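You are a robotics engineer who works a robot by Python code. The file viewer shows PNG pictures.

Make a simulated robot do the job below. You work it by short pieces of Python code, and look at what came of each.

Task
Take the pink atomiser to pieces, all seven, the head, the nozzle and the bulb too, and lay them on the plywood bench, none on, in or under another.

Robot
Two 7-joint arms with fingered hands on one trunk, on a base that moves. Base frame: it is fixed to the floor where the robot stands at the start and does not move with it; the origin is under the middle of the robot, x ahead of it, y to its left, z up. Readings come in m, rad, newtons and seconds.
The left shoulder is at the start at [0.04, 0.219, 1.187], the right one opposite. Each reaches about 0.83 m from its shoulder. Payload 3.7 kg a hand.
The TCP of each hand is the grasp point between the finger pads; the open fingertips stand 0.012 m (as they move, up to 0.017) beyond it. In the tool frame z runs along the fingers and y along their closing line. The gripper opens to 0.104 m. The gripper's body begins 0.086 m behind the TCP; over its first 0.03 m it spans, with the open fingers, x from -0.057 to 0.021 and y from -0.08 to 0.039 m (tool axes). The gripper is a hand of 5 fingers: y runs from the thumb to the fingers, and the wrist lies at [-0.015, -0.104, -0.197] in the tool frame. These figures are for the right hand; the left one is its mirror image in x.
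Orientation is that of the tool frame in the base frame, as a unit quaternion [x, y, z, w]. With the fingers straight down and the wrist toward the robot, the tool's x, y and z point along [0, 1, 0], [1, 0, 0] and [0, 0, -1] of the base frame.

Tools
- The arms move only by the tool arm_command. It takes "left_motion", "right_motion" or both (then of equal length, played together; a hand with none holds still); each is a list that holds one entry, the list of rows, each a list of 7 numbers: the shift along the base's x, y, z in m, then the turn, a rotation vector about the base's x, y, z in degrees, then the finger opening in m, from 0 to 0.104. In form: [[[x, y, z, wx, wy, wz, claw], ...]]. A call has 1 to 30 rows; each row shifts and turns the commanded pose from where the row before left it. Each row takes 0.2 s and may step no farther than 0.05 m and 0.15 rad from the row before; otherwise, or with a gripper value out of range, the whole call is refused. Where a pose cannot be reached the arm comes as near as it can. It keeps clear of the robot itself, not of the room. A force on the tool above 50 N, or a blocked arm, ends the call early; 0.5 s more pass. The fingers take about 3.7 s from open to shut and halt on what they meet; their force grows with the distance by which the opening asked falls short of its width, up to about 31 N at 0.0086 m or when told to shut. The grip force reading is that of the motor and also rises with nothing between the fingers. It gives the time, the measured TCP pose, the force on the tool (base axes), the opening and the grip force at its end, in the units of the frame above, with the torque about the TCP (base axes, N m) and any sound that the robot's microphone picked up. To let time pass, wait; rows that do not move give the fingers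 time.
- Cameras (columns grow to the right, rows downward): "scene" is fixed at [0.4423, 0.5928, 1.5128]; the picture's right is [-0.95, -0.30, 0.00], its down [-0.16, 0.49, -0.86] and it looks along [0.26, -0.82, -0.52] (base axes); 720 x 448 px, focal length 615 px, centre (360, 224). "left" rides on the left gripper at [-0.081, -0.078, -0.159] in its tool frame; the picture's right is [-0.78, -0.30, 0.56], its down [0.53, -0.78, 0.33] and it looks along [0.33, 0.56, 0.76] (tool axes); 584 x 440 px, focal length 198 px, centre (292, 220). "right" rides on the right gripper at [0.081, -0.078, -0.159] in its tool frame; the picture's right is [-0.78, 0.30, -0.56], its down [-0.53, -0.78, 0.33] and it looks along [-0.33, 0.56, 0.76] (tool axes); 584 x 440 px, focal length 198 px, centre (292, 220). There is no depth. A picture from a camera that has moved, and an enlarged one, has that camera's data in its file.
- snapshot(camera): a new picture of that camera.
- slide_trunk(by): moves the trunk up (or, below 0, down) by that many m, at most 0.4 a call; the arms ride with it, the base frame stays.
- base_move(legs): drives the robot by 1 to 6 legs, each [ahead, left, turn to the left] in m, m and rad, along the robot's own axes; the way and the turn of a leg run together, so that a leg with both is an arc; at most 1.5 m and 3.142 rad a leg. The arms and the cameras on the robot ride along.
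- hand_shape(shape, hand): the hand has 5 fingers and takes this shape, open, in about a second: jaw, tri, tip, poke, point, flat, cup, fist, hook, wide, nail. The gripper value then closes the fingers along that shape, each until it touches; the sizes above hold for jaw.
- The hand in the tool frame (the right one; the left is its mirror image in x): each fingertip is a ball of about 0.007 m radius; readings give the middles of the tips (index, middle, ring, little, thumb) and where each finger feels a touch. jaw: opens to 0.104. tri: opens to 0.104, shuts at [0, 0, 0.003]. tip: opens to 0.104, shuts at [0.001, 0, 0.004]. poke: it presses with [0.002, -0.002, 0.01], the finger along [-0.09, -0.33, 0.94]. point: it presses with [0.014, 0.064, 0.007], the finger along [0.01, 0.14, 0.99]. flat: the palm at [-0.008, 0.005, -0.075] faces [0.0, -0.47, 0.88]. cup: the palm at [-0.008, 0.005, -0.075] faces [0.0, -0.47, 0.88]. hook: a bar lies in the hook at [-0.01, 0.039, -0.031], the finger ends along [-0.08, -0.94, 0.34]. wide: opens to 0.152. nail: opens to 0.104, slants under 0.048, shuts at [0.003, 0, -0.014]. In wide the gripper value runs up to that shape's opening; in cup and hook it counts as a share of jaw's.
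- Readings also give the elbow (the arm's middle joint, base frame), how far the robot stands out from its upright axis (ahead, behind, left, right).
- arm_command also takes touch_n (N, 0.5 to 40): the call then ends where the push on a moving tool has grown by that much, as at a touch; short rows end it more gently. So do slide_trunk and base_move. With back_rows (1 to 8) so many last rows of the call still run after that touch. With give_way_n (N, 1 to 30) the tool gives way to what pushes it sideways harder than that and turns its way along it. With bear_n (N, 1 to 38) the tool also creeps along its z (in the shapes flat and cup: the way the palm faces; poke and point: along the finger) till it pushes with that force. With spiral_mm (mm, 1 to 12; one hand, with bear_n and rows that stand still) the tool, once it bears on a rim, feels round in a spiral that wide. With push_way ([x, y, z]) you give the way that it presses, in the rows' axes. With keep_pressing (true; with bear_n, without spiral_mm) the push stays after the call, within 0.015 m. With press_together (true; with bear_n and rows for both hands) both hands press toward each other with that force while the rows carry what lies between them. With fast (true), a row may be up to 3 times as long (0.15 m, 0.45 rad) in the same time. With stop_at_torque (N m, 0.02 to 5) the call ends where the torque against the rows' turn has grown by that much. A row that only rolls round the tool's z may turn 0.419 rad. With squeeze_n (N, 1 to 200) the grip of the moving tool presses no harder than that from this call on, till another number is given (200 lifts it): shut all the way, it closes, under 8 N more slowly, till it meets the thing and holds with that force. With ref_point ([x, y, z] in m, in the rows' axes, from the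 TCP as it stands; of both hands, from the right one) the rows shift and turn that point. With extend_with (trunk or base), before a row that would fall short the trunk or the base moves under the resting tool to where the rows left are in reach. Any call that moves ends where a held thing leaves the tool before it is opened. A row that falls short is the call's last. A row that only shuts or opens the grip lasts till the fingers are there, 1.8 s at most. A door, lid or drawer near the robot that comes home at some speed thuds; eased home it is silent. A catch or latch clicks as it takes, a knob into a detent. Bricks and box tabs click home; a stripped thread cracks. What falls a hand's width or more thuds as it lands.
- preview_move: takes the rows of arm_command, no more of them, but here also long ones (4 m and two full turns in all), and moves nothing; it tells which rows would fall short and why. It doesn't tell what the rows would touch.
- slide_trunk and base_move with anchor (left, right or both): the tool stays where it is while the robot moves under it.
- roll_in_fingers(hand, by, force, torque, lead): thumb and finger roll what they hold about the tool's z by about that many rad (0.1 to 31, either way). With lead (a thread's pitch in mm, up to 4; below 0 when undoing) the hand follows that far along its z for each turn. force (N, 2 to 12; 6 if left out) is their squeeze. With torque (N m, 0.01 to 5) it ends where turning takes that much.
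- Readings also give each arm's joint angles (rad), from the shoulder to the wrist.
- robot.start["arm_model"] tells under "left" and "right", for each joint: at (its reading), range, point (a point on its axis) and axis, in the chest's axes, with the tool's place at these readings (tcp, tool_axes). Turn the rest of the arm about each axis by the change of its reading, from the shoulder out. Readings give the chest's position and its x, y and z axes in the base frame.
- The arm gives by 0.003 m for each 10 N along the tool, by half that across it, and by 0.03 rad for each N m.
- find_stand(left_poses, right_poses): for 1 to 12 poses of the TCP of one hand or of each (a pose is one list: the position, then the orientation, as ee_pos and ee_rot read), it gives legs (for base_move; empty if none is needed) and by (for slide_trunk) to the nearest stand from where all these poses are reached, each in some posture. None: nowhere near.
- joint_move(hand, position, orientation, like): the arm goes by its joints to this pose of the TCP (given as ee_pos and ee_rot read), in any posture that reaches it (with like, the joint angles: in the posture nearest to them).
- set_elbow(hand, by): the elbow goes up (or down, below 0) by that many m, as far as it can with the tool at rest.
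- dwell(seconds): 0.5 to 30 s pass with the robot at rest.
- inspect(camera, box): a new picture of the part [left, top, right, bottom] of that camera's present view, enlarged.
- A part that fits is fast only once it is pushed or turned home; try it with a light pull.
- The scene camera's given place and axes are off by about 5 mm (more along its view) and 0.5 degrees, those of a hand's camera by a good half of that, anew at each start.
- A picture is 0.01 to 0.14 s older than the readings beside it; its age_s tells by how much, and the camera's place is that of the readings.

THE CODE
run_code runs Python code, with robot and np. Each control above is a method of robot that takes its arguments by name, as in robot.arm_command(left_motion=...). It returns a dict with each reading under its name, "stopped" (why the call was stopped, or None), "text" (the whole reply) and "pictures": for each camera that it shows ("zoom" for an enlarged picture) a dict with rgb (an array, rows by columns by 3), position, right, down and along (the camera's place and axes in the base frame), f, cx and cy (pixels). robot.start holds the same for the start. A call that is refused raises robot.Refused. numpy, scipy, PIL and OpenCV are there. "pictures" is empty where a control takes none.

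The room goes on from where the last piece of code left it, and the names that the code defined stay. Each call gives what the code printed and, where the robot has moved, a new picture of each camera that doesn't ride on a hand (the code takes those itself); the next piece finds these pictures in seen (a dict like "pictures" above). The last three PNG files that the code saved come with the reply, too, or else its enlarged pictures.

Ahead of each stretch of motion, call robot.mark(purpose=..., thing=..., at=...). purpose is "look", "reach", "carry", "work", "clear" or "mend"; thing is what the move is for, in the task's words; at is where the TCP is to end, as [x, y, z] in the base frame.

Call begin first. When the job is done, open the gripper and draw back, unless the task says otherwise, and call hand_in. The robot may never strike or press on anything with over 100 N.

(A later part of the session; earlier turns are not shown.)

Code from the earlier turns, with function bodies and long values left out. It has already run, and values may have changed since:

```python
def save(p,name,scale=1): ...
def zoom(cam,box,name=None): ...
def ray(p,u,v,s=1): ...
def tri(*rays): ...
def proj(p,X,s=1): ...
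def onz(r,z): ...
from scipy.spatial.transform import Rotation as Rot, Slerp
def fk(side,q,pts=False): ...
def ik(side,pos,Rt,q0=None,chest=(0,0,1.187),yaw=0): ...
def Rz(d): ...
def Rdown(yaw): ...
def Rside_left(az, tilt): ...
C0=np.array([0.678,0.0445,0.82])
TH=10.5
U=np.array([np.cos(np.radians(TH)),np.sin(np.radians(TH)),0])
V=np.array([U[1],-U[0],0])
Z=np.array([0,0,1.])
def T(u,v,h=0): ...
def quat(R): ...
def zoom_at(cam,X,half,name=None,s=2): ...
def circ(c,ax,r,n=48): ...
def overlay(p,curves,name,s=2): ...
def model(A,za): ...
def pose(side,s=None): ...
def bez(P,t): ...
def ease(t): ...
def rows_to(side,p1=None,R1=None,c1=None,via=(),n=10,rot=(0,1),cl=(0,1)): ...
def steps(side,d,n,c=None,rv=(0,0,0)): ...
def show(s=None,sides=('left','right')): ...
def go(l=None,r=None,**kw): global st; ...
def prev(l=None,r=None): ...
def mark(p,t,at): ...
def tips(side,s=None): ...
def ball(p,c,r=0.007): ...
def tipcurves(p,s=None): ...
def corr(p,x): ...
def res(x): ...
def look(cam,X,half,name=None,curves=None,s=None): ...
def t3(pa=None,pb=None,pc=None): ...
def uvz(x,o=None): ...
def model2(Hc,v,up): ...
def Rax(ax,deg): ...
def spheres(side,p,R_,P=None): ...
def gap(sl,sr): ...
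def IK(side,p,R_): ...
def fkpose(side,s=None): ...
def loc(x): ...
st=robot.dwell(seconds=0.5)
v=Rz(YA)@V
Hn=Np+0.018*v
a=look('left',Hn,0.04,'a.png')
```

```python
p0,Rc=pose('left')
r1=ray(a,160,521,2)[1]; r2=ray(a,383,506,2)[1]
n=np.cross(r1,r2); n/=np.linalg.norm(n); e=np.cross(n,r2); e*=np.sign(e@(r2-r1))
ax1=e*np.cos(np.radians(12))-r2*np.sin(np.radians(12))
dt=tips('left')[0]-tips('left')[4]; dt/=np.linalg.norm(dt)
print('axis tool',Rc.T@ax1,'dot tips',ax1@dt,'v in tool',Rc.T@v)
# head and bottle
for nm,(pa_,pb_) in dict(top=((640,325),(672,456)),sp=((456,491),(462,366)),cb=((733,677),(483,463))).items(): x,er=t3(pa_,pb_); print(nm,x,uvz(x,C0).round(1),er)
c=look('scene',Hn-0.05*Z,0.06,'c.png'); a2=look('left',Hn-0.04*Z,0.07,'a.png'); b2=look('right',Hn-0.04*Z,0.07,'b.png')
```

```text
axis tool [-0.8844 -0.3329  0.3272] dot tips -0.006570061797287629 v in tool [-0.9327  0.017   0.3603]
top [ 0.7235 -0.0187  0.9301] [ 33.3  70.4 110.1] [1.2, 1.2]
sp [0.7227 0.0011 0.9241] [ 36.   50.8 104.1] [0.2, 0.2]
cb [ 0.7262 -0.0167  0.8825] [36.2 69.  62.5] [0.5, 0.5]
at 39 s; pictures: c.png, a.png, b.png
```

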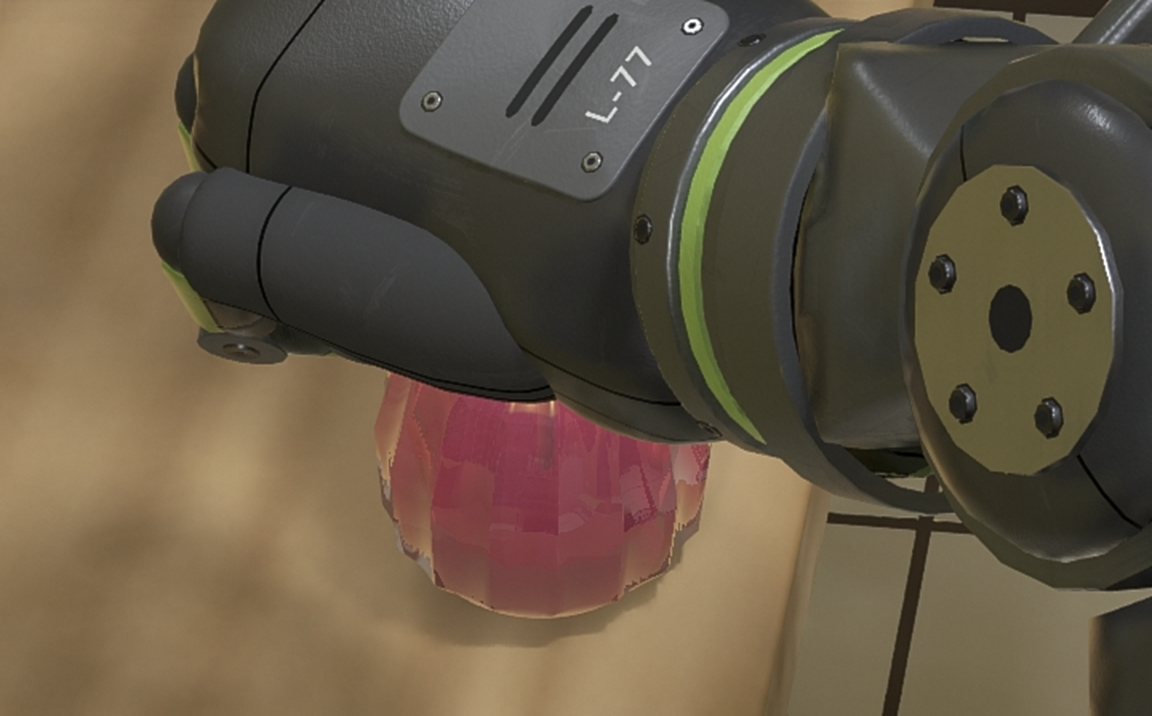

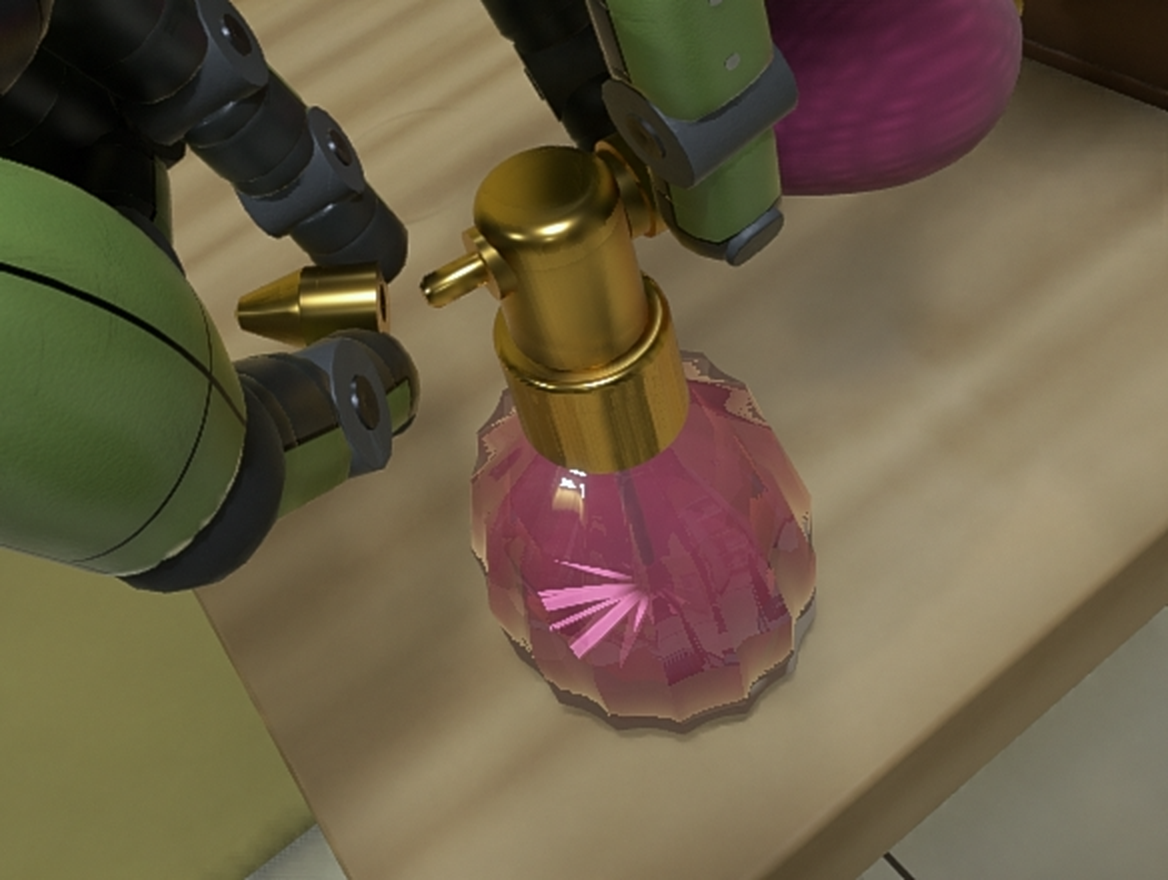

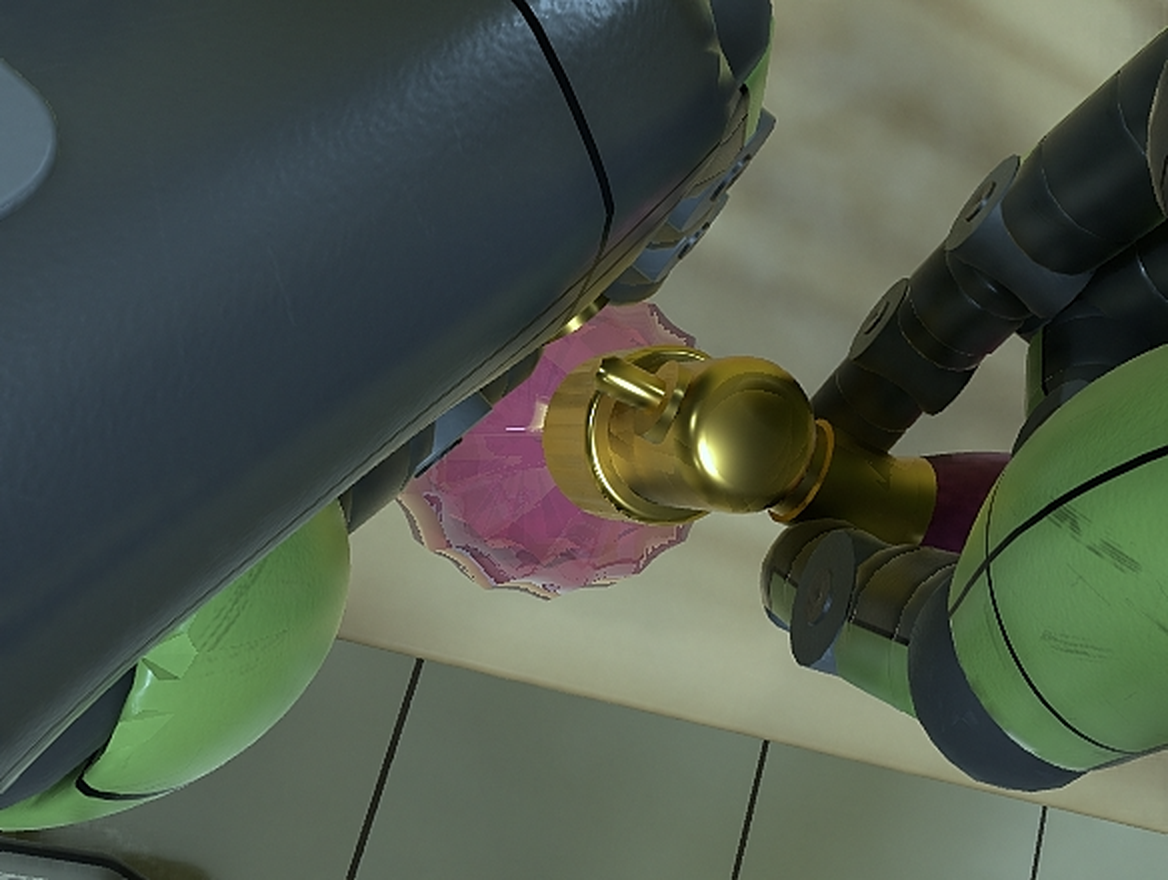

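```python
def armP(side): return [np.array(st['chest axes']).T@x+st['chest position'] for x in fk(side,st[side+'_joint angles'],True)[2]]
def sim(l=None,r=None,every=1):
    S_={h:[*pose(h),np.array(st[h+'_joint angles']),armP(h)] for h in ('left','right')}; out=[]
    for i in range(len(l or r)):
        for h,rows in (('left',l),('right',r)):
            if rows:
                s=S_[h]; s[0]=s[0]+rows[i][:3]; s[1]=Rot.from_rotvec(rows[i][3:6],degrees=True).as_matrix()@s[1]
                s[2],e,s[3]=ik(h,s[0],s[1],q0=s[2],chest=st['chest position'],yaw=0.192)
        out.append(gap(*[spheres(h,S_[h][0],S_[h][1],S_[h][3]) for h in ('left','right')]))
    print('gaps',out[::every]); return min(o[0] for o in out)
sr=spheres('right',*pose('right'),armP('right'))
for uu,vv in ((0.19,0.065),(0.22,0.07)):
  for az in (-100,-115,-130):
    Ra=Rside_left(az,70); pa=T(uu,vv,0.012); q,e,P=IK('left',pa,Ra); print(uu,vv,az,q.round(2),round(e,3),gap(spheres('left',pa,Ra,P),sr))
```

```text
0.19 0.065 -100 [ 0.87  0.14 -0.8   1.07 -2.32  0.98 -2.83] 0.0 (-0.0, (0, 5))
0.19 0.065 -115 [ 1.26  0.25 -1.59  0.99 -1.58  0.62 -2.95] 0.088 (0.021, (0, 5))
0.19 0.065 -130 [ 1.35  0.26 -1.77  1.06 -1.57  0.54 -2.95] 0.298 (0.044, (0, 5))
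0.22 0.07 -100 [ 0.97  0.05 -0.79  0.84 -2.26  0.92 -2.95] 0.001 (0.017, (0, 5))
0.22 0.07 -115 [ 1.27  0.17 -1.61  0.85 -1.58  0.6  -2.95] 0.159 (0.036, (0, 5))
0.22 0.07 -130 [ 1.35  0.18 -1.78  0.93 -1.57  0.51 -2.95] 0.366 (0.046, (7, 0))
at 39 s; pictures: none, as the robot has not moved
```

```python
Ra=Rside_left(-95,63); pN=T(0.21,0.06,0.009)
p0=pose('left')[0]
l=rows_to('left',pN+0.014*Z,Ra,0.0,via=[p0-0.035*V+0.01*U,T(0.2,0.0,0.1),T(0.21,0.06,0.06)],n=16,rot=(0.1,0.9))
g=sim(l); p=prev(l)
if g>0.02 and 'every row' in p['text']:
    mark('carry','nozzle',pN); go(l,squeeze_n=7)
    a=look('left',pN,0.04,'a.png');b=look('right',pN,0.05,'b.png');c=look('scene',pN,0.05,'c.png')
```

```text
gaps [(0.035, (2, 0)), (0.036, (2, 0)), (0.034, (2, 0)), (0.023, (0, 0)), (0.001, (0, 0)), (-0.02, (0, 0)), (-0.028, (0, 0)), (-0.013, (0, 0)), (0.01, (0, 0)), (0.032, (0, 0)), (0.042, (0, 4)), (0.042, (0, 5)), (0.039, (0, 5)), (0.037, (0, 5)), (0.035, (0, 5)), (0.034, (0, 5))]
every row is in reach
left fingertips at the last pose, as now bent (base frame): [[0.903, 0.018, 0.843], [0.897, 0.059, 0.893], [0.897, 0.077, 0.891], [0.897, 0.09, 0.89], [0.885, 0.027, 0.841]]
at 39 s; pictures: scene
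```

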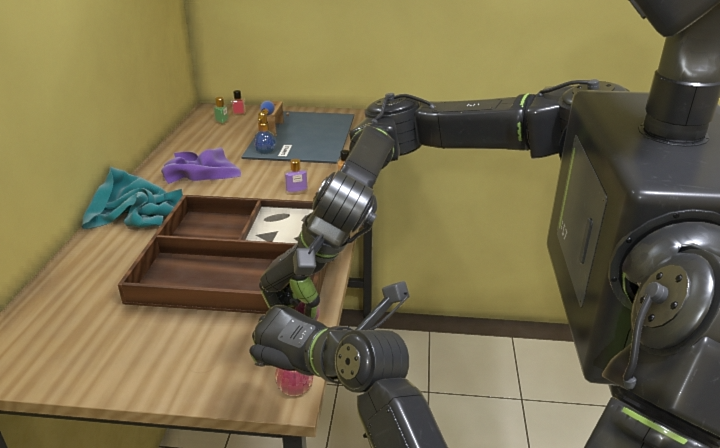

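```python
l=rows_to('left',pN+0.014*Z,Ra,0.0,via=[T(0.04,0.0,0.09),T(0.05,-0.005,0.01),T(0.12,0.02,0.025),T(0.21,0.02,0.04)],n=18,rot=(0.25,0.95))
g=sim(l); p=prev(l)
print([uvz(p0+x,C0).round(0) for x in np.cumsum(np.array(l)[:,:3],0)[::2]])
```

```text
gaps [(0.038, (2, 0)), (0.044, (4, 0)), (0.052, (4, 0)), (0.062, (4, 0)), (0.071, (0, 0)), (0.068, (0, 0)), (0.061, (0, 0)), (0.051, (0, 0)), (0.04, (0, 0)), (0.031, (0, 0)), (0.027, (0, 0)), (0.033, (0, 0)), (0.037, (0, 4)), (0.038, (0, 5)), (0.039, (0, 5)), (0.039, (0, 5)), (0.037, (0, 5)), (0.034, (0, 5))]
every row is in reach
left fingertips at the last pose, as now bent (base frame): [[0.903, 0.018, 0.843], [0.897, 0.059, 0.893], [0.896, 0.077, 0.892], [0.897, 0.09, 0.89], [0.885, 0.027, 0.841]]
[array([46., 37., 99.]), array([46., 23., 89.]), array([51., 12., 70.]), array([69.,  8., 49.]), array([100.,  11.,  35.]), array([140.,  19.,  30.]), array([177.,  30.,  30.]), array([201.,  43.,  29.]), array([209.,  55.,  25.])]
at 39 s; pictures: scene
```

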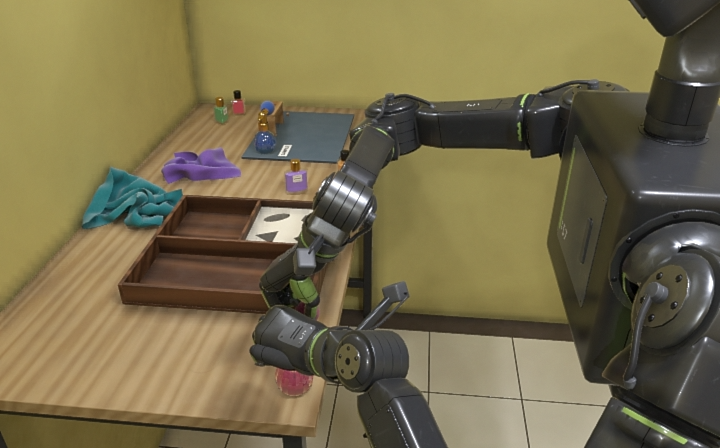

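```python
mark('carry','nozzle',pN); go(l,squeeze_n=7)
a=look('left',pN+0.01*Z,0.04,'a.png');b=look('right',pN,0.05,'b.png');c=look('scene',pN,0.05,'c.png')
```

```text
t 43.0 stopped: None
  left [0.8959, 0.0259, 0.8439] [0.719, 0.654, -0.171, 0.159] F [0.3, -1.0, 0.3] T [0.04, -0.01, 0.01] w 0.0076 g 7.6 tips [-0.0019, 0.0091, 0.0039] [0.0005, -0.0113, 0.0021] q [0.99, 0.23, -1.009, 1.026, -2.068, 0.817, -2.714]
  right [0.7301, -0.0379, 0.9217] [0.712, 0.697, -0.061, -0.061] F [-0.7, -0.7, 1.3] T [0.01, 0.01, -0.03] w 0.0094 g 11.5 tips [0.0016, 0.0107, 0.0039] [0.0021, -0.0133, 0.0016] q [1.356, 0.424, -1.494, 1.908, -2.234, 1.67, -1.496]
  * left_touch [[-0.0018, 0.005, 0.0036], None, None, None, [0.0007, -0.0071, 0.0026]]
  * right_touch [[0.0019, 0.0059, 0.0036], None, None, None, [0.0005, -0.0079, 0.0027]]
  * left joints allow a turn about the tool's z of [0.175, -1.396]
at 43 s; pictures: scene, a.png, b.png, c.png
```

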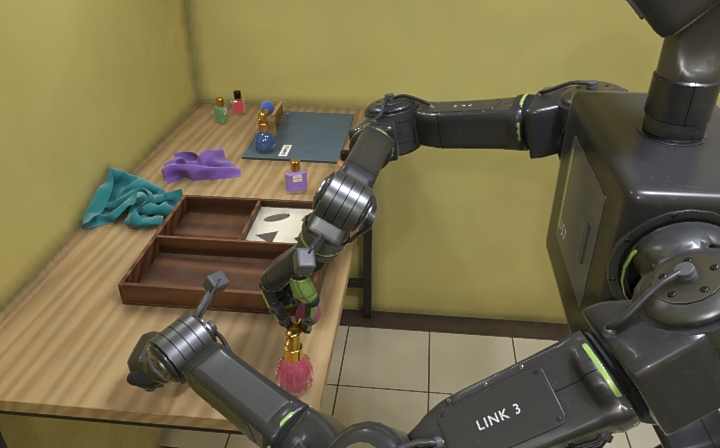

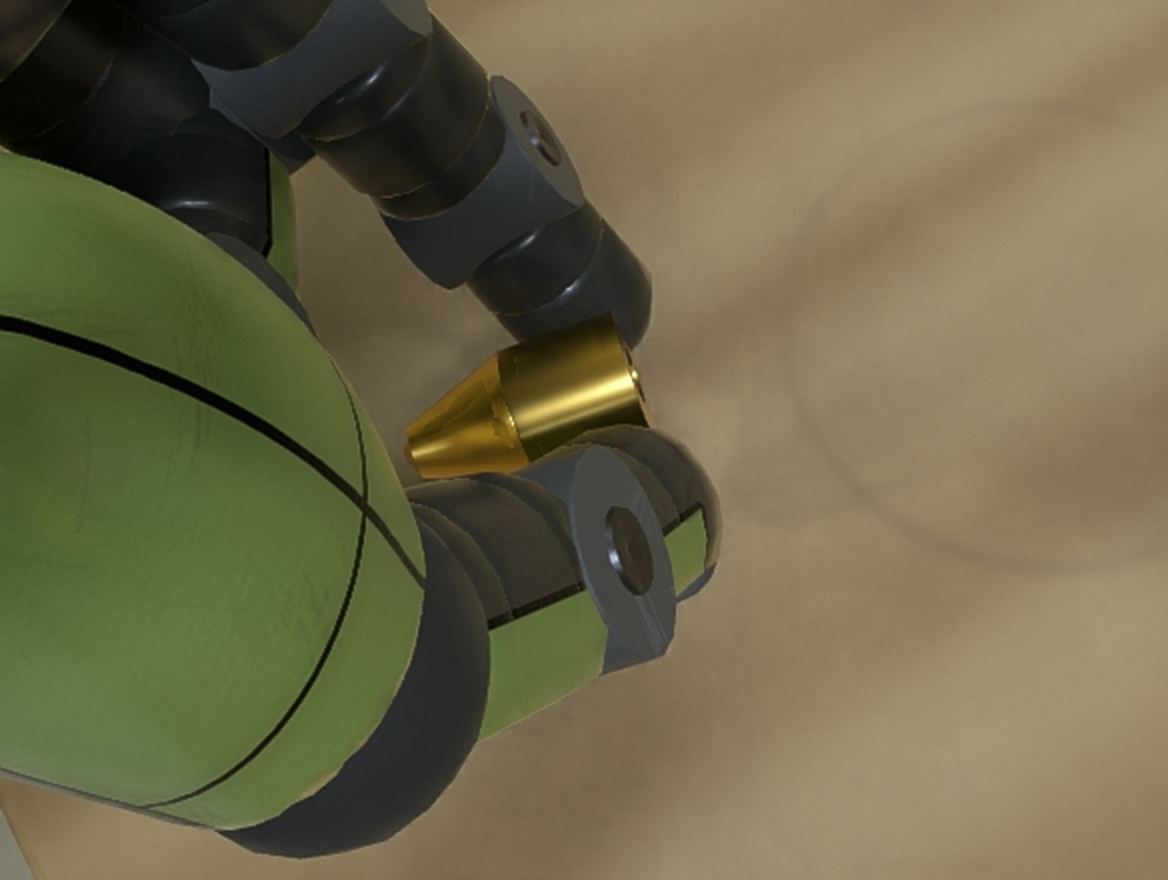

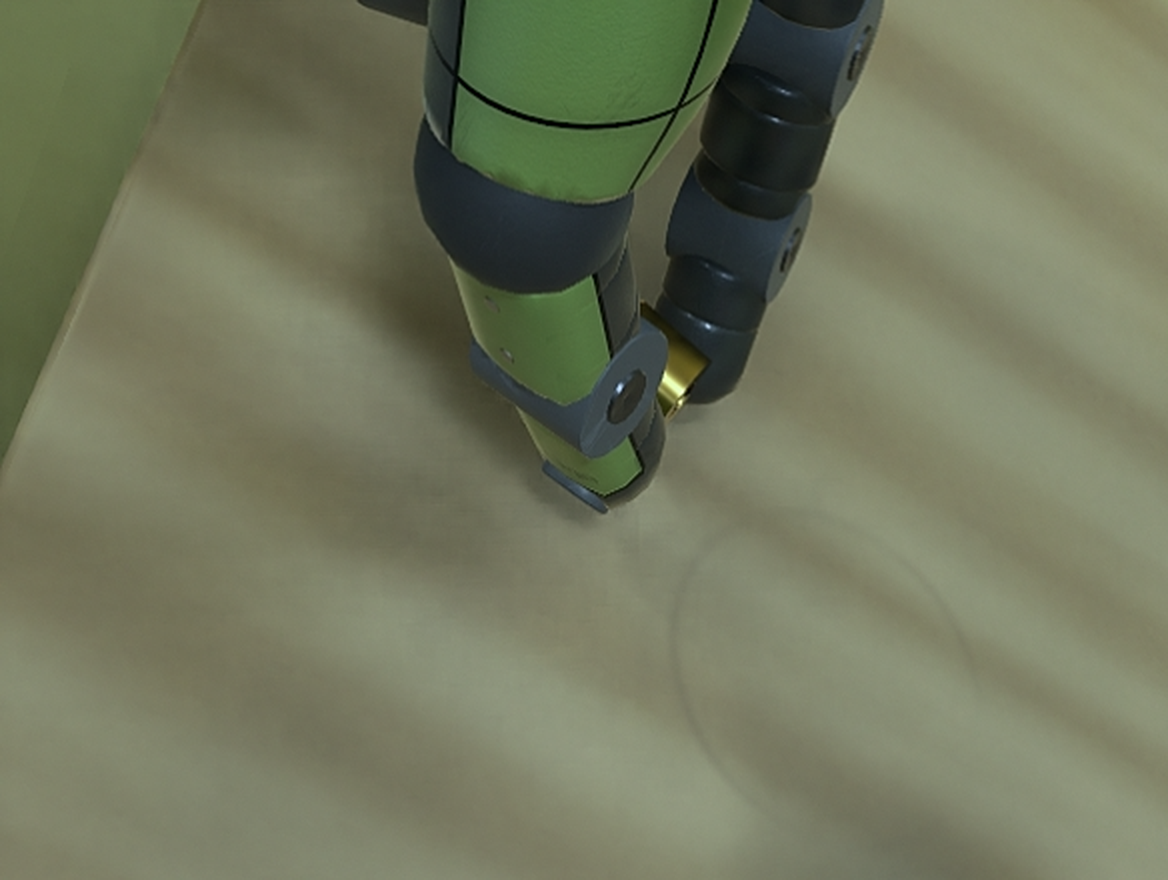

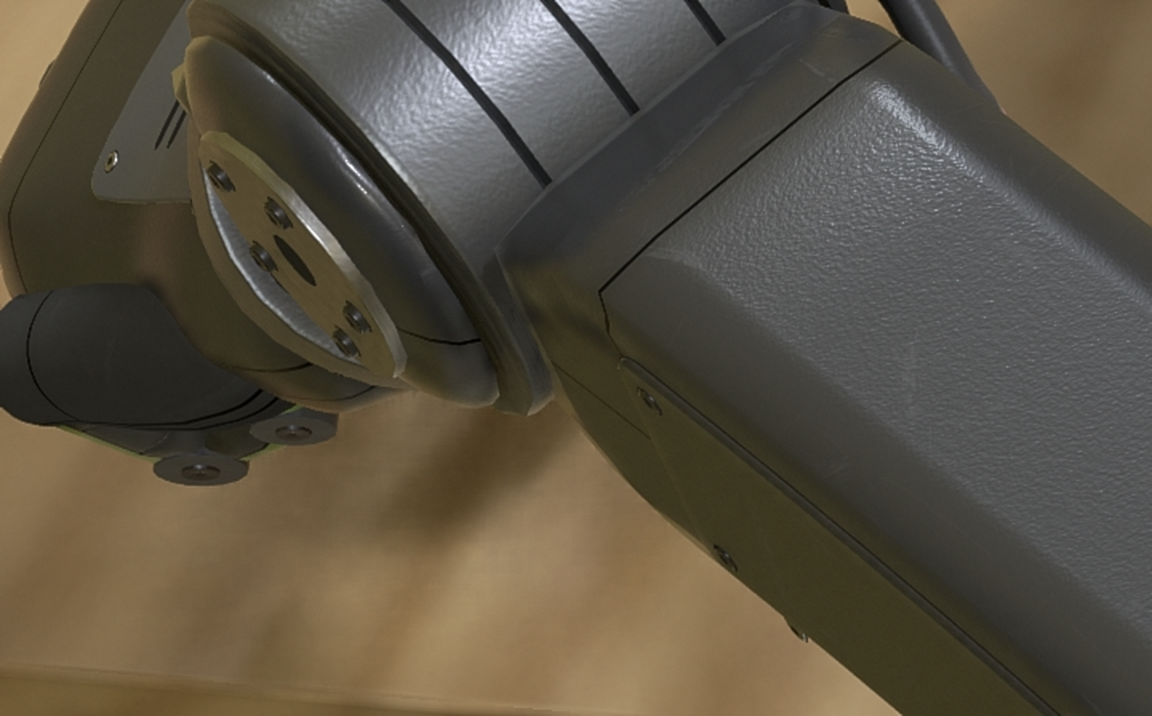

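```python
mark('carry','nozzle',pN)
go(steps('left',-0.008*Z,2)+steps('left',-0.014*Z,10),touch_n=2.0)
a=look('left',pN,0.04,'a.png');b=look('right',pN,0.04,'b.png')
```

```text
t 45.1 stopped: stopped in row 8 (left hand): the force on the tool changed by as much as was asked; the commanded pose now lies on the row's line, as far along as the tool got
  left [0.8959, 0.025, 0.8318] [0.719, 0.654, -0.171, 0.159] F [-0.5, 0.1, 2.3] T [0.01, 0.02, 0.04] w 0.0077 g 7.2 tips [-0.0019, 0.0091, 0.0039] [-0.0016, -0.0128, 0.0043] q [0.977, 0.222, -1.014, 0.997, -2.058, 0.792, -2.74]
  right [0.7302, -0.0378, 0.9217] [0.712, 0.697, -0.061, -0.061] F [0.5, -0.2, -0.7] T [-0.02, 0.0, 0.0] w 0.0094 g 11.8 tips [0.0016, 0.0107, 0.0039] [0.001, -0.0125, 0.0011] q [1.356, 0.424, -1.492, 1.906, -2.234, 1.67, -1.496]
  * left_touch [[-0.0024, 0.0049, 0.0048], None, None, None, [-0.0013, -0.0081, 0.0042]]
  * right_touch [[0.0025, 0.0059, 0.004], None, None, None, [0.0007, -0.0084, 0.0029]]
  * left joints allow a turn about the tool's z of [0.0, -1.222]
  * stopped in row 8 (left hand) the force on the tool changed by as much as was asked; the commanded pose now lies on the row's line, as far along as the tool got
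at 45 s; pictures: scene, a.png, b.png
```

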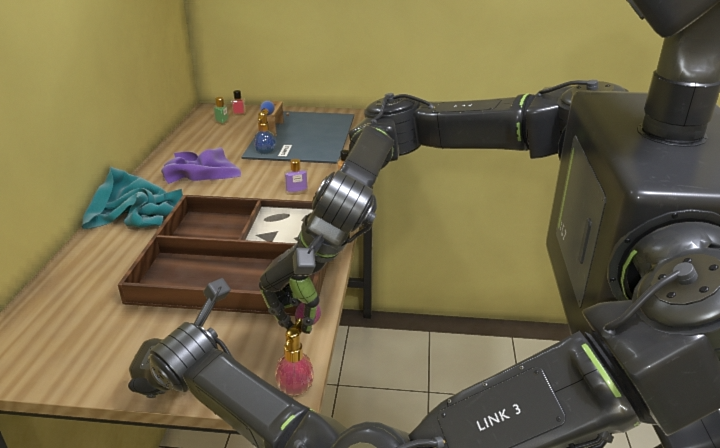

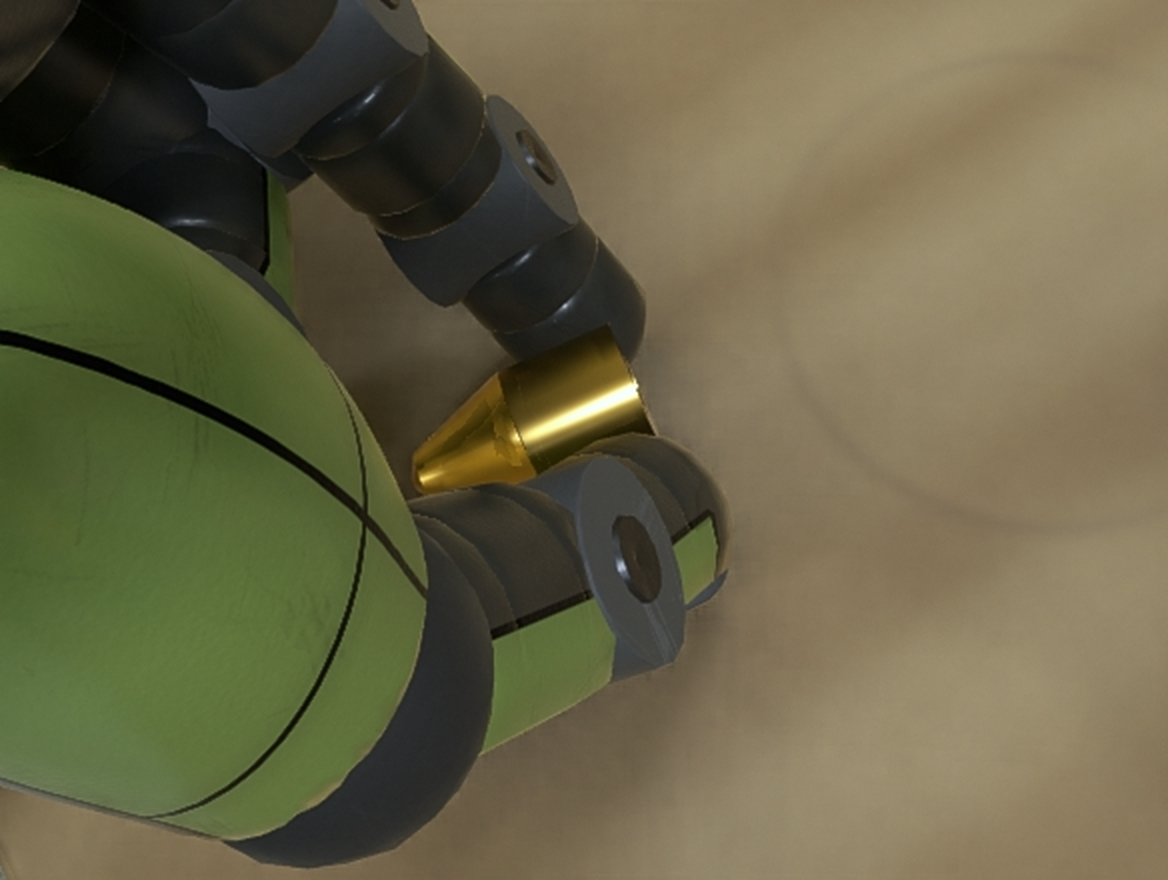

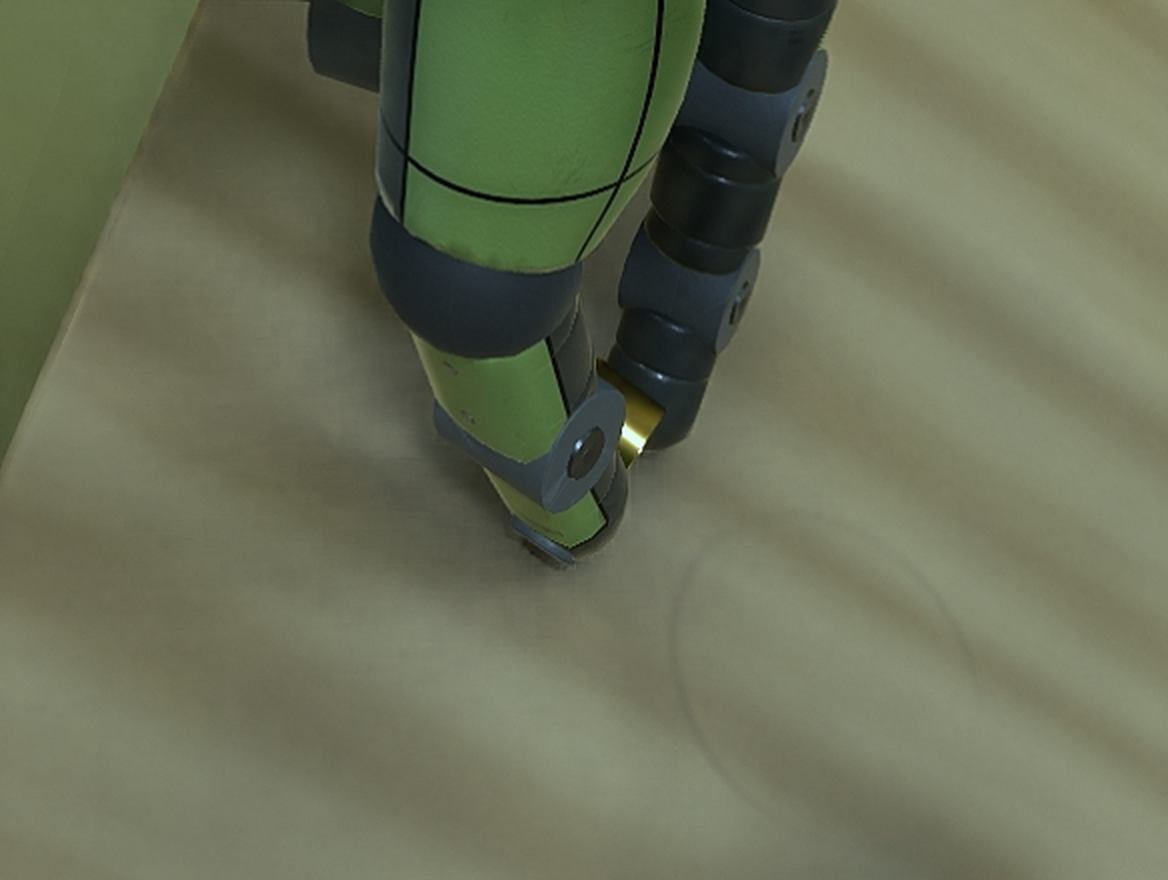

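```python
mark('clear','nozzle',pose('left')[0])
go(steps('left',[0,0,0],1,0.0125)+steps('left',[0,0,0],1,0.016)+steps('left',[0,0,0],2,0.02))
a=look('left',pN,0.04,'a.png');b=look('right',pN,0.04,'b.png');c=look('scene',Hn-0.035*Z,0.07,'c.png')
```

```text
t 47.0 stopped: None
  left [0.8955, 0.025, 0.8321] [0.719, 0.654, -0.171, 0.159] F [0.2, -0.3, 1.9] T [-0.02, 0.05, 0.04] w 0.0187 g 0.2 tips [0.0004, 0.0152, 0.0039] [-0.0011, -0.0164, 0.0029] q [0.979, 0.22, -1.014, 0.995, -2.056, 0.792, -2.74]
  right [0.73, -0.0379, 0.9218] [0.712, 0.697, -0.061, -0.061] F [0.8, -0.3, -1.2] T [-0.04, -0.01, -0.01] w 0.0094 g 12.0 tips [0.0016, 0.0107, 0.0039] [0.001, -0.0125, 0.0011] q [1.356, 0.424, -1.494, 1.906, -2.234, 1.67, -1.496]
  * left_mean force [-0.28, 0.12, 1.36]
  * left_touch [None, None, None, None, [0.0042, -0.0171, 0.0111]]
  * right_mean force [0.11, 0.08, -0.01]
  * right_touch [[0.0022, 0.006, 0.0038], None, None, None, [0.0005, -0.0076, 0.0034]]
  * left joints allow a turn about the tool's z of [0.0, -1.222]
at 47 s; pictures: scene, a.png, b.png, c.png
```

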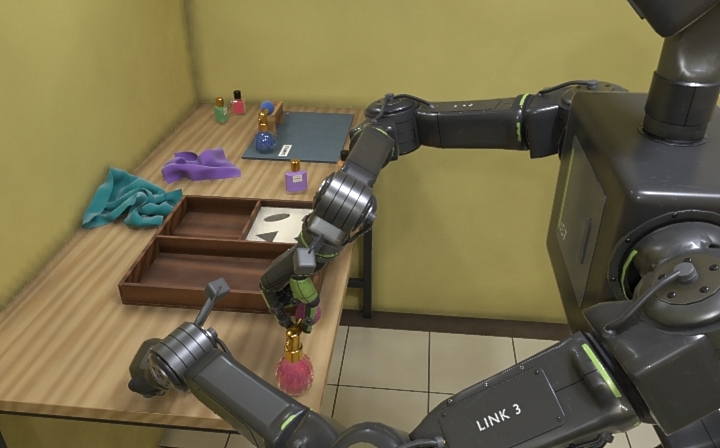

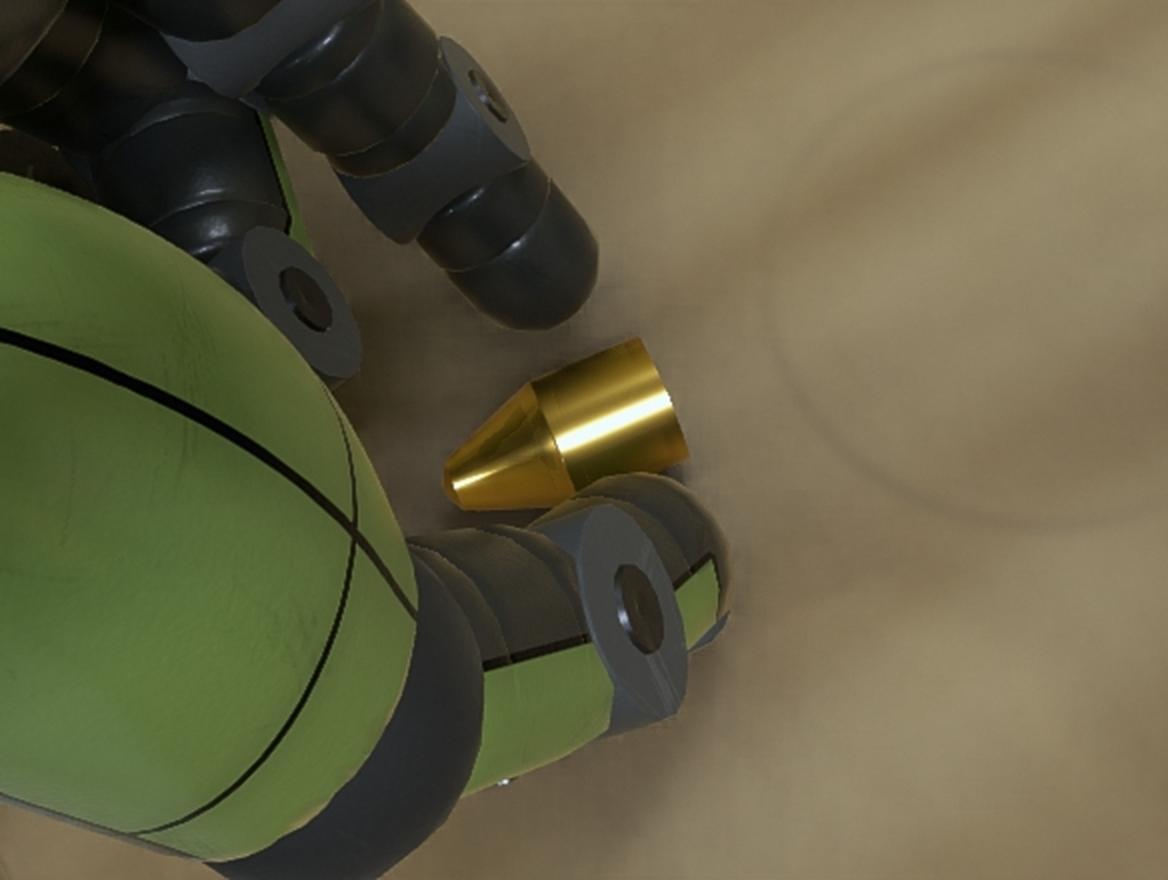

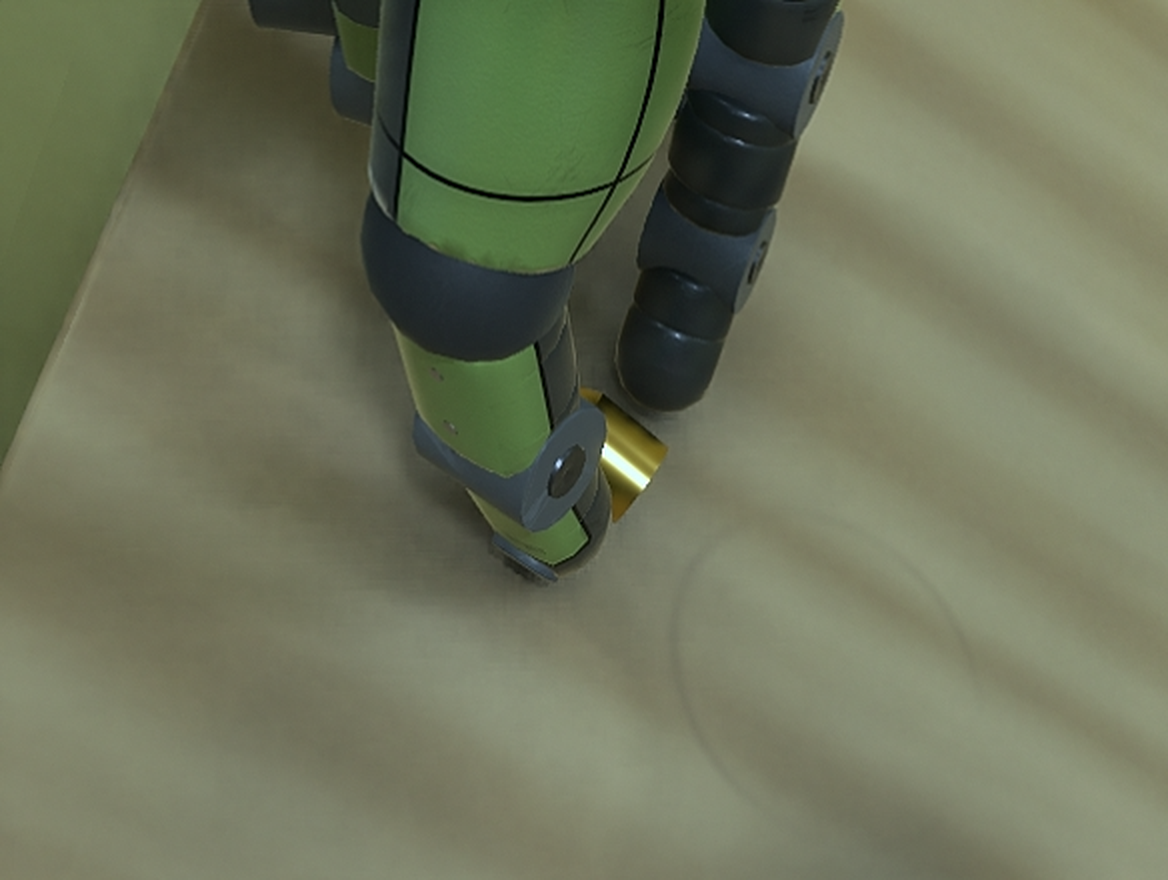

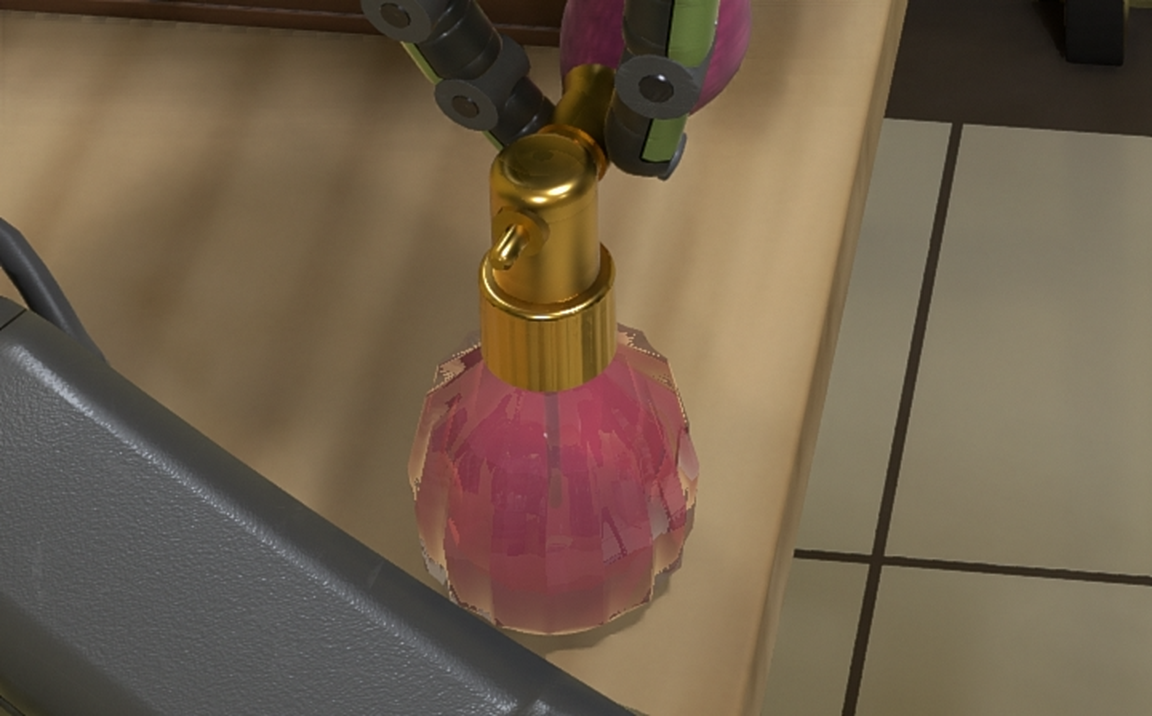

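```python
NOZ=tri(ray(a,660,400,2),ray(b,640,482,2)); print('nozzle base',NOZ)
b=b2
Q={nm:t3(None,pb_,pc_) for nm,(pb_,pc_) in dict(top=((750,434),(543,165)),sp=((604,374),(503,261)),cb=((613,441),(550,345)),body=((548,452),(553,480)),fer=((803,470),(574,155)),neck=((900,510),(602,97))).items()}
for k,(x,e) in Q.items(): print(k,x,uvz(x,C0).round(1),e)
ax=Q['neck'][0]-Q['sp'][0]; YA=np.degrees(np.arctan2(ax@U,ax@V)); print(YA)
v=Rz(YA)@V; u=Rz(YA)@U
Hn=Q['top'][0].copy(); Hn[2]=0.92
RL4=Rside_left(TH+YA-90,10); pl=Hn-0.04*v+0.003*Z
p0=pose('left')[0]
l=rows_to('left',pl,RL4,0.036,via=[p0+0.05*Z-0.01*V,T(0.17,-0.02,0.08),pl-0.05*v],n=16,rot=(0.1,0.8),cl=(0.15,0.6))
g=sim(l); p=prev(l)
if g>0.02 and 'every row' in p['text']:
    mark('reach','head',pl); go(l)
    a=look('left',Hn-0.01*v,0.05,'a.png');b=look('right',Hn-0.01*v,0.05,'b.png');c=look('scene',Hn-0.01*v,0.05,'c.png')
```

```text
nozzle base (array([0.8971, 0.0149, 0.8202]), [0.9, 0.9])
top [ 0.7272 -0.0194  0.9256] [ 36.7  71.8 105.6] [2.3, 2.3]
sp [ 0.7273 -0.      0.9177] [40.3 52.7 97.7] [2.9, 2.9]
cb [ 0.7271 -0.0154  0.883 ] [37.4 67.8 63. ] [1.8, 1.8]
body [ 0.7287 -0.016   0.8456] [38.8 68.8 25.6] [2.1, 2.1]
fer [ 0.7277 -0.0323  0.9176] [34.9 84.6 97.6] [1.1, 1.1]
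neck [ 0.7287 -0.0482  0.9192] [ 33.  100.4  99.2] [0.5, 0.5]
-8.808595399440211
gaps [(0.034, (0, 5)), (0.04, (0, 5)), (0.053, (0, 5)), (0.071, (0, 5)), (0.069, (0, 0)), (0.068, (0, 0)), (0.071, (0, 0)), (0.078, (0, 0)), (0.087, (0, 0)), (0.095, (0, 0)), (0.101, (0, 0)), (0.104, (0, 0)), (0.102, (0, 0)), (0.095, (0, 0)), (0.089, (0, 0)), (0.084, (0, 0))]
every row is in reach
left fingertips at the last pose, as now bent (base frame): [[0.742, 0.017, 0.922], [0.721, 0.069, 0.922], [0.718, 0.08, 0.908], [0.716, 0.087, 0.898], [0.709, 0.017, 0.923]]
t 50.6 stopped: None
  left [0.725, 0.0224, 0.9227] [0.532, 0.551, -0.449, 0.46] F [0.3, 0.8, -0.5] T [-0.01, -0.01, 0.04] w 0.0358 g 0.1 tips [0.0, 0.0247, 0.0039] [0.0006, -0.0259, 0.0024] q [0.309, 0.574, -0.597, 1.745, -1.384, 0.538, -2.796]
  right [0.73, -0.0374, 0.9217] [0.711, 0.697, -0.061, -0.061] F [0.1, 0.7, -0.6] T [0.0, -0.01, -0.03] w 0.0092 g 12.5 tips [0.0013, 0.0103, 0.0044] [0.0011, -0.0144, 0.0023] q [1.356, 0.424, -1.494, 1.902, -2.234, 1.669, -1.497]
  * right_touch [[0.0003, 0.0062, 0.0035], None, None, None, [0.0003, -0.0091, 0.0028]]
  * left joints allow a turn about the tool's z of [0.0, -3.142]
at 51 s; pictures: scene, a.png, b.png, c.png
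```

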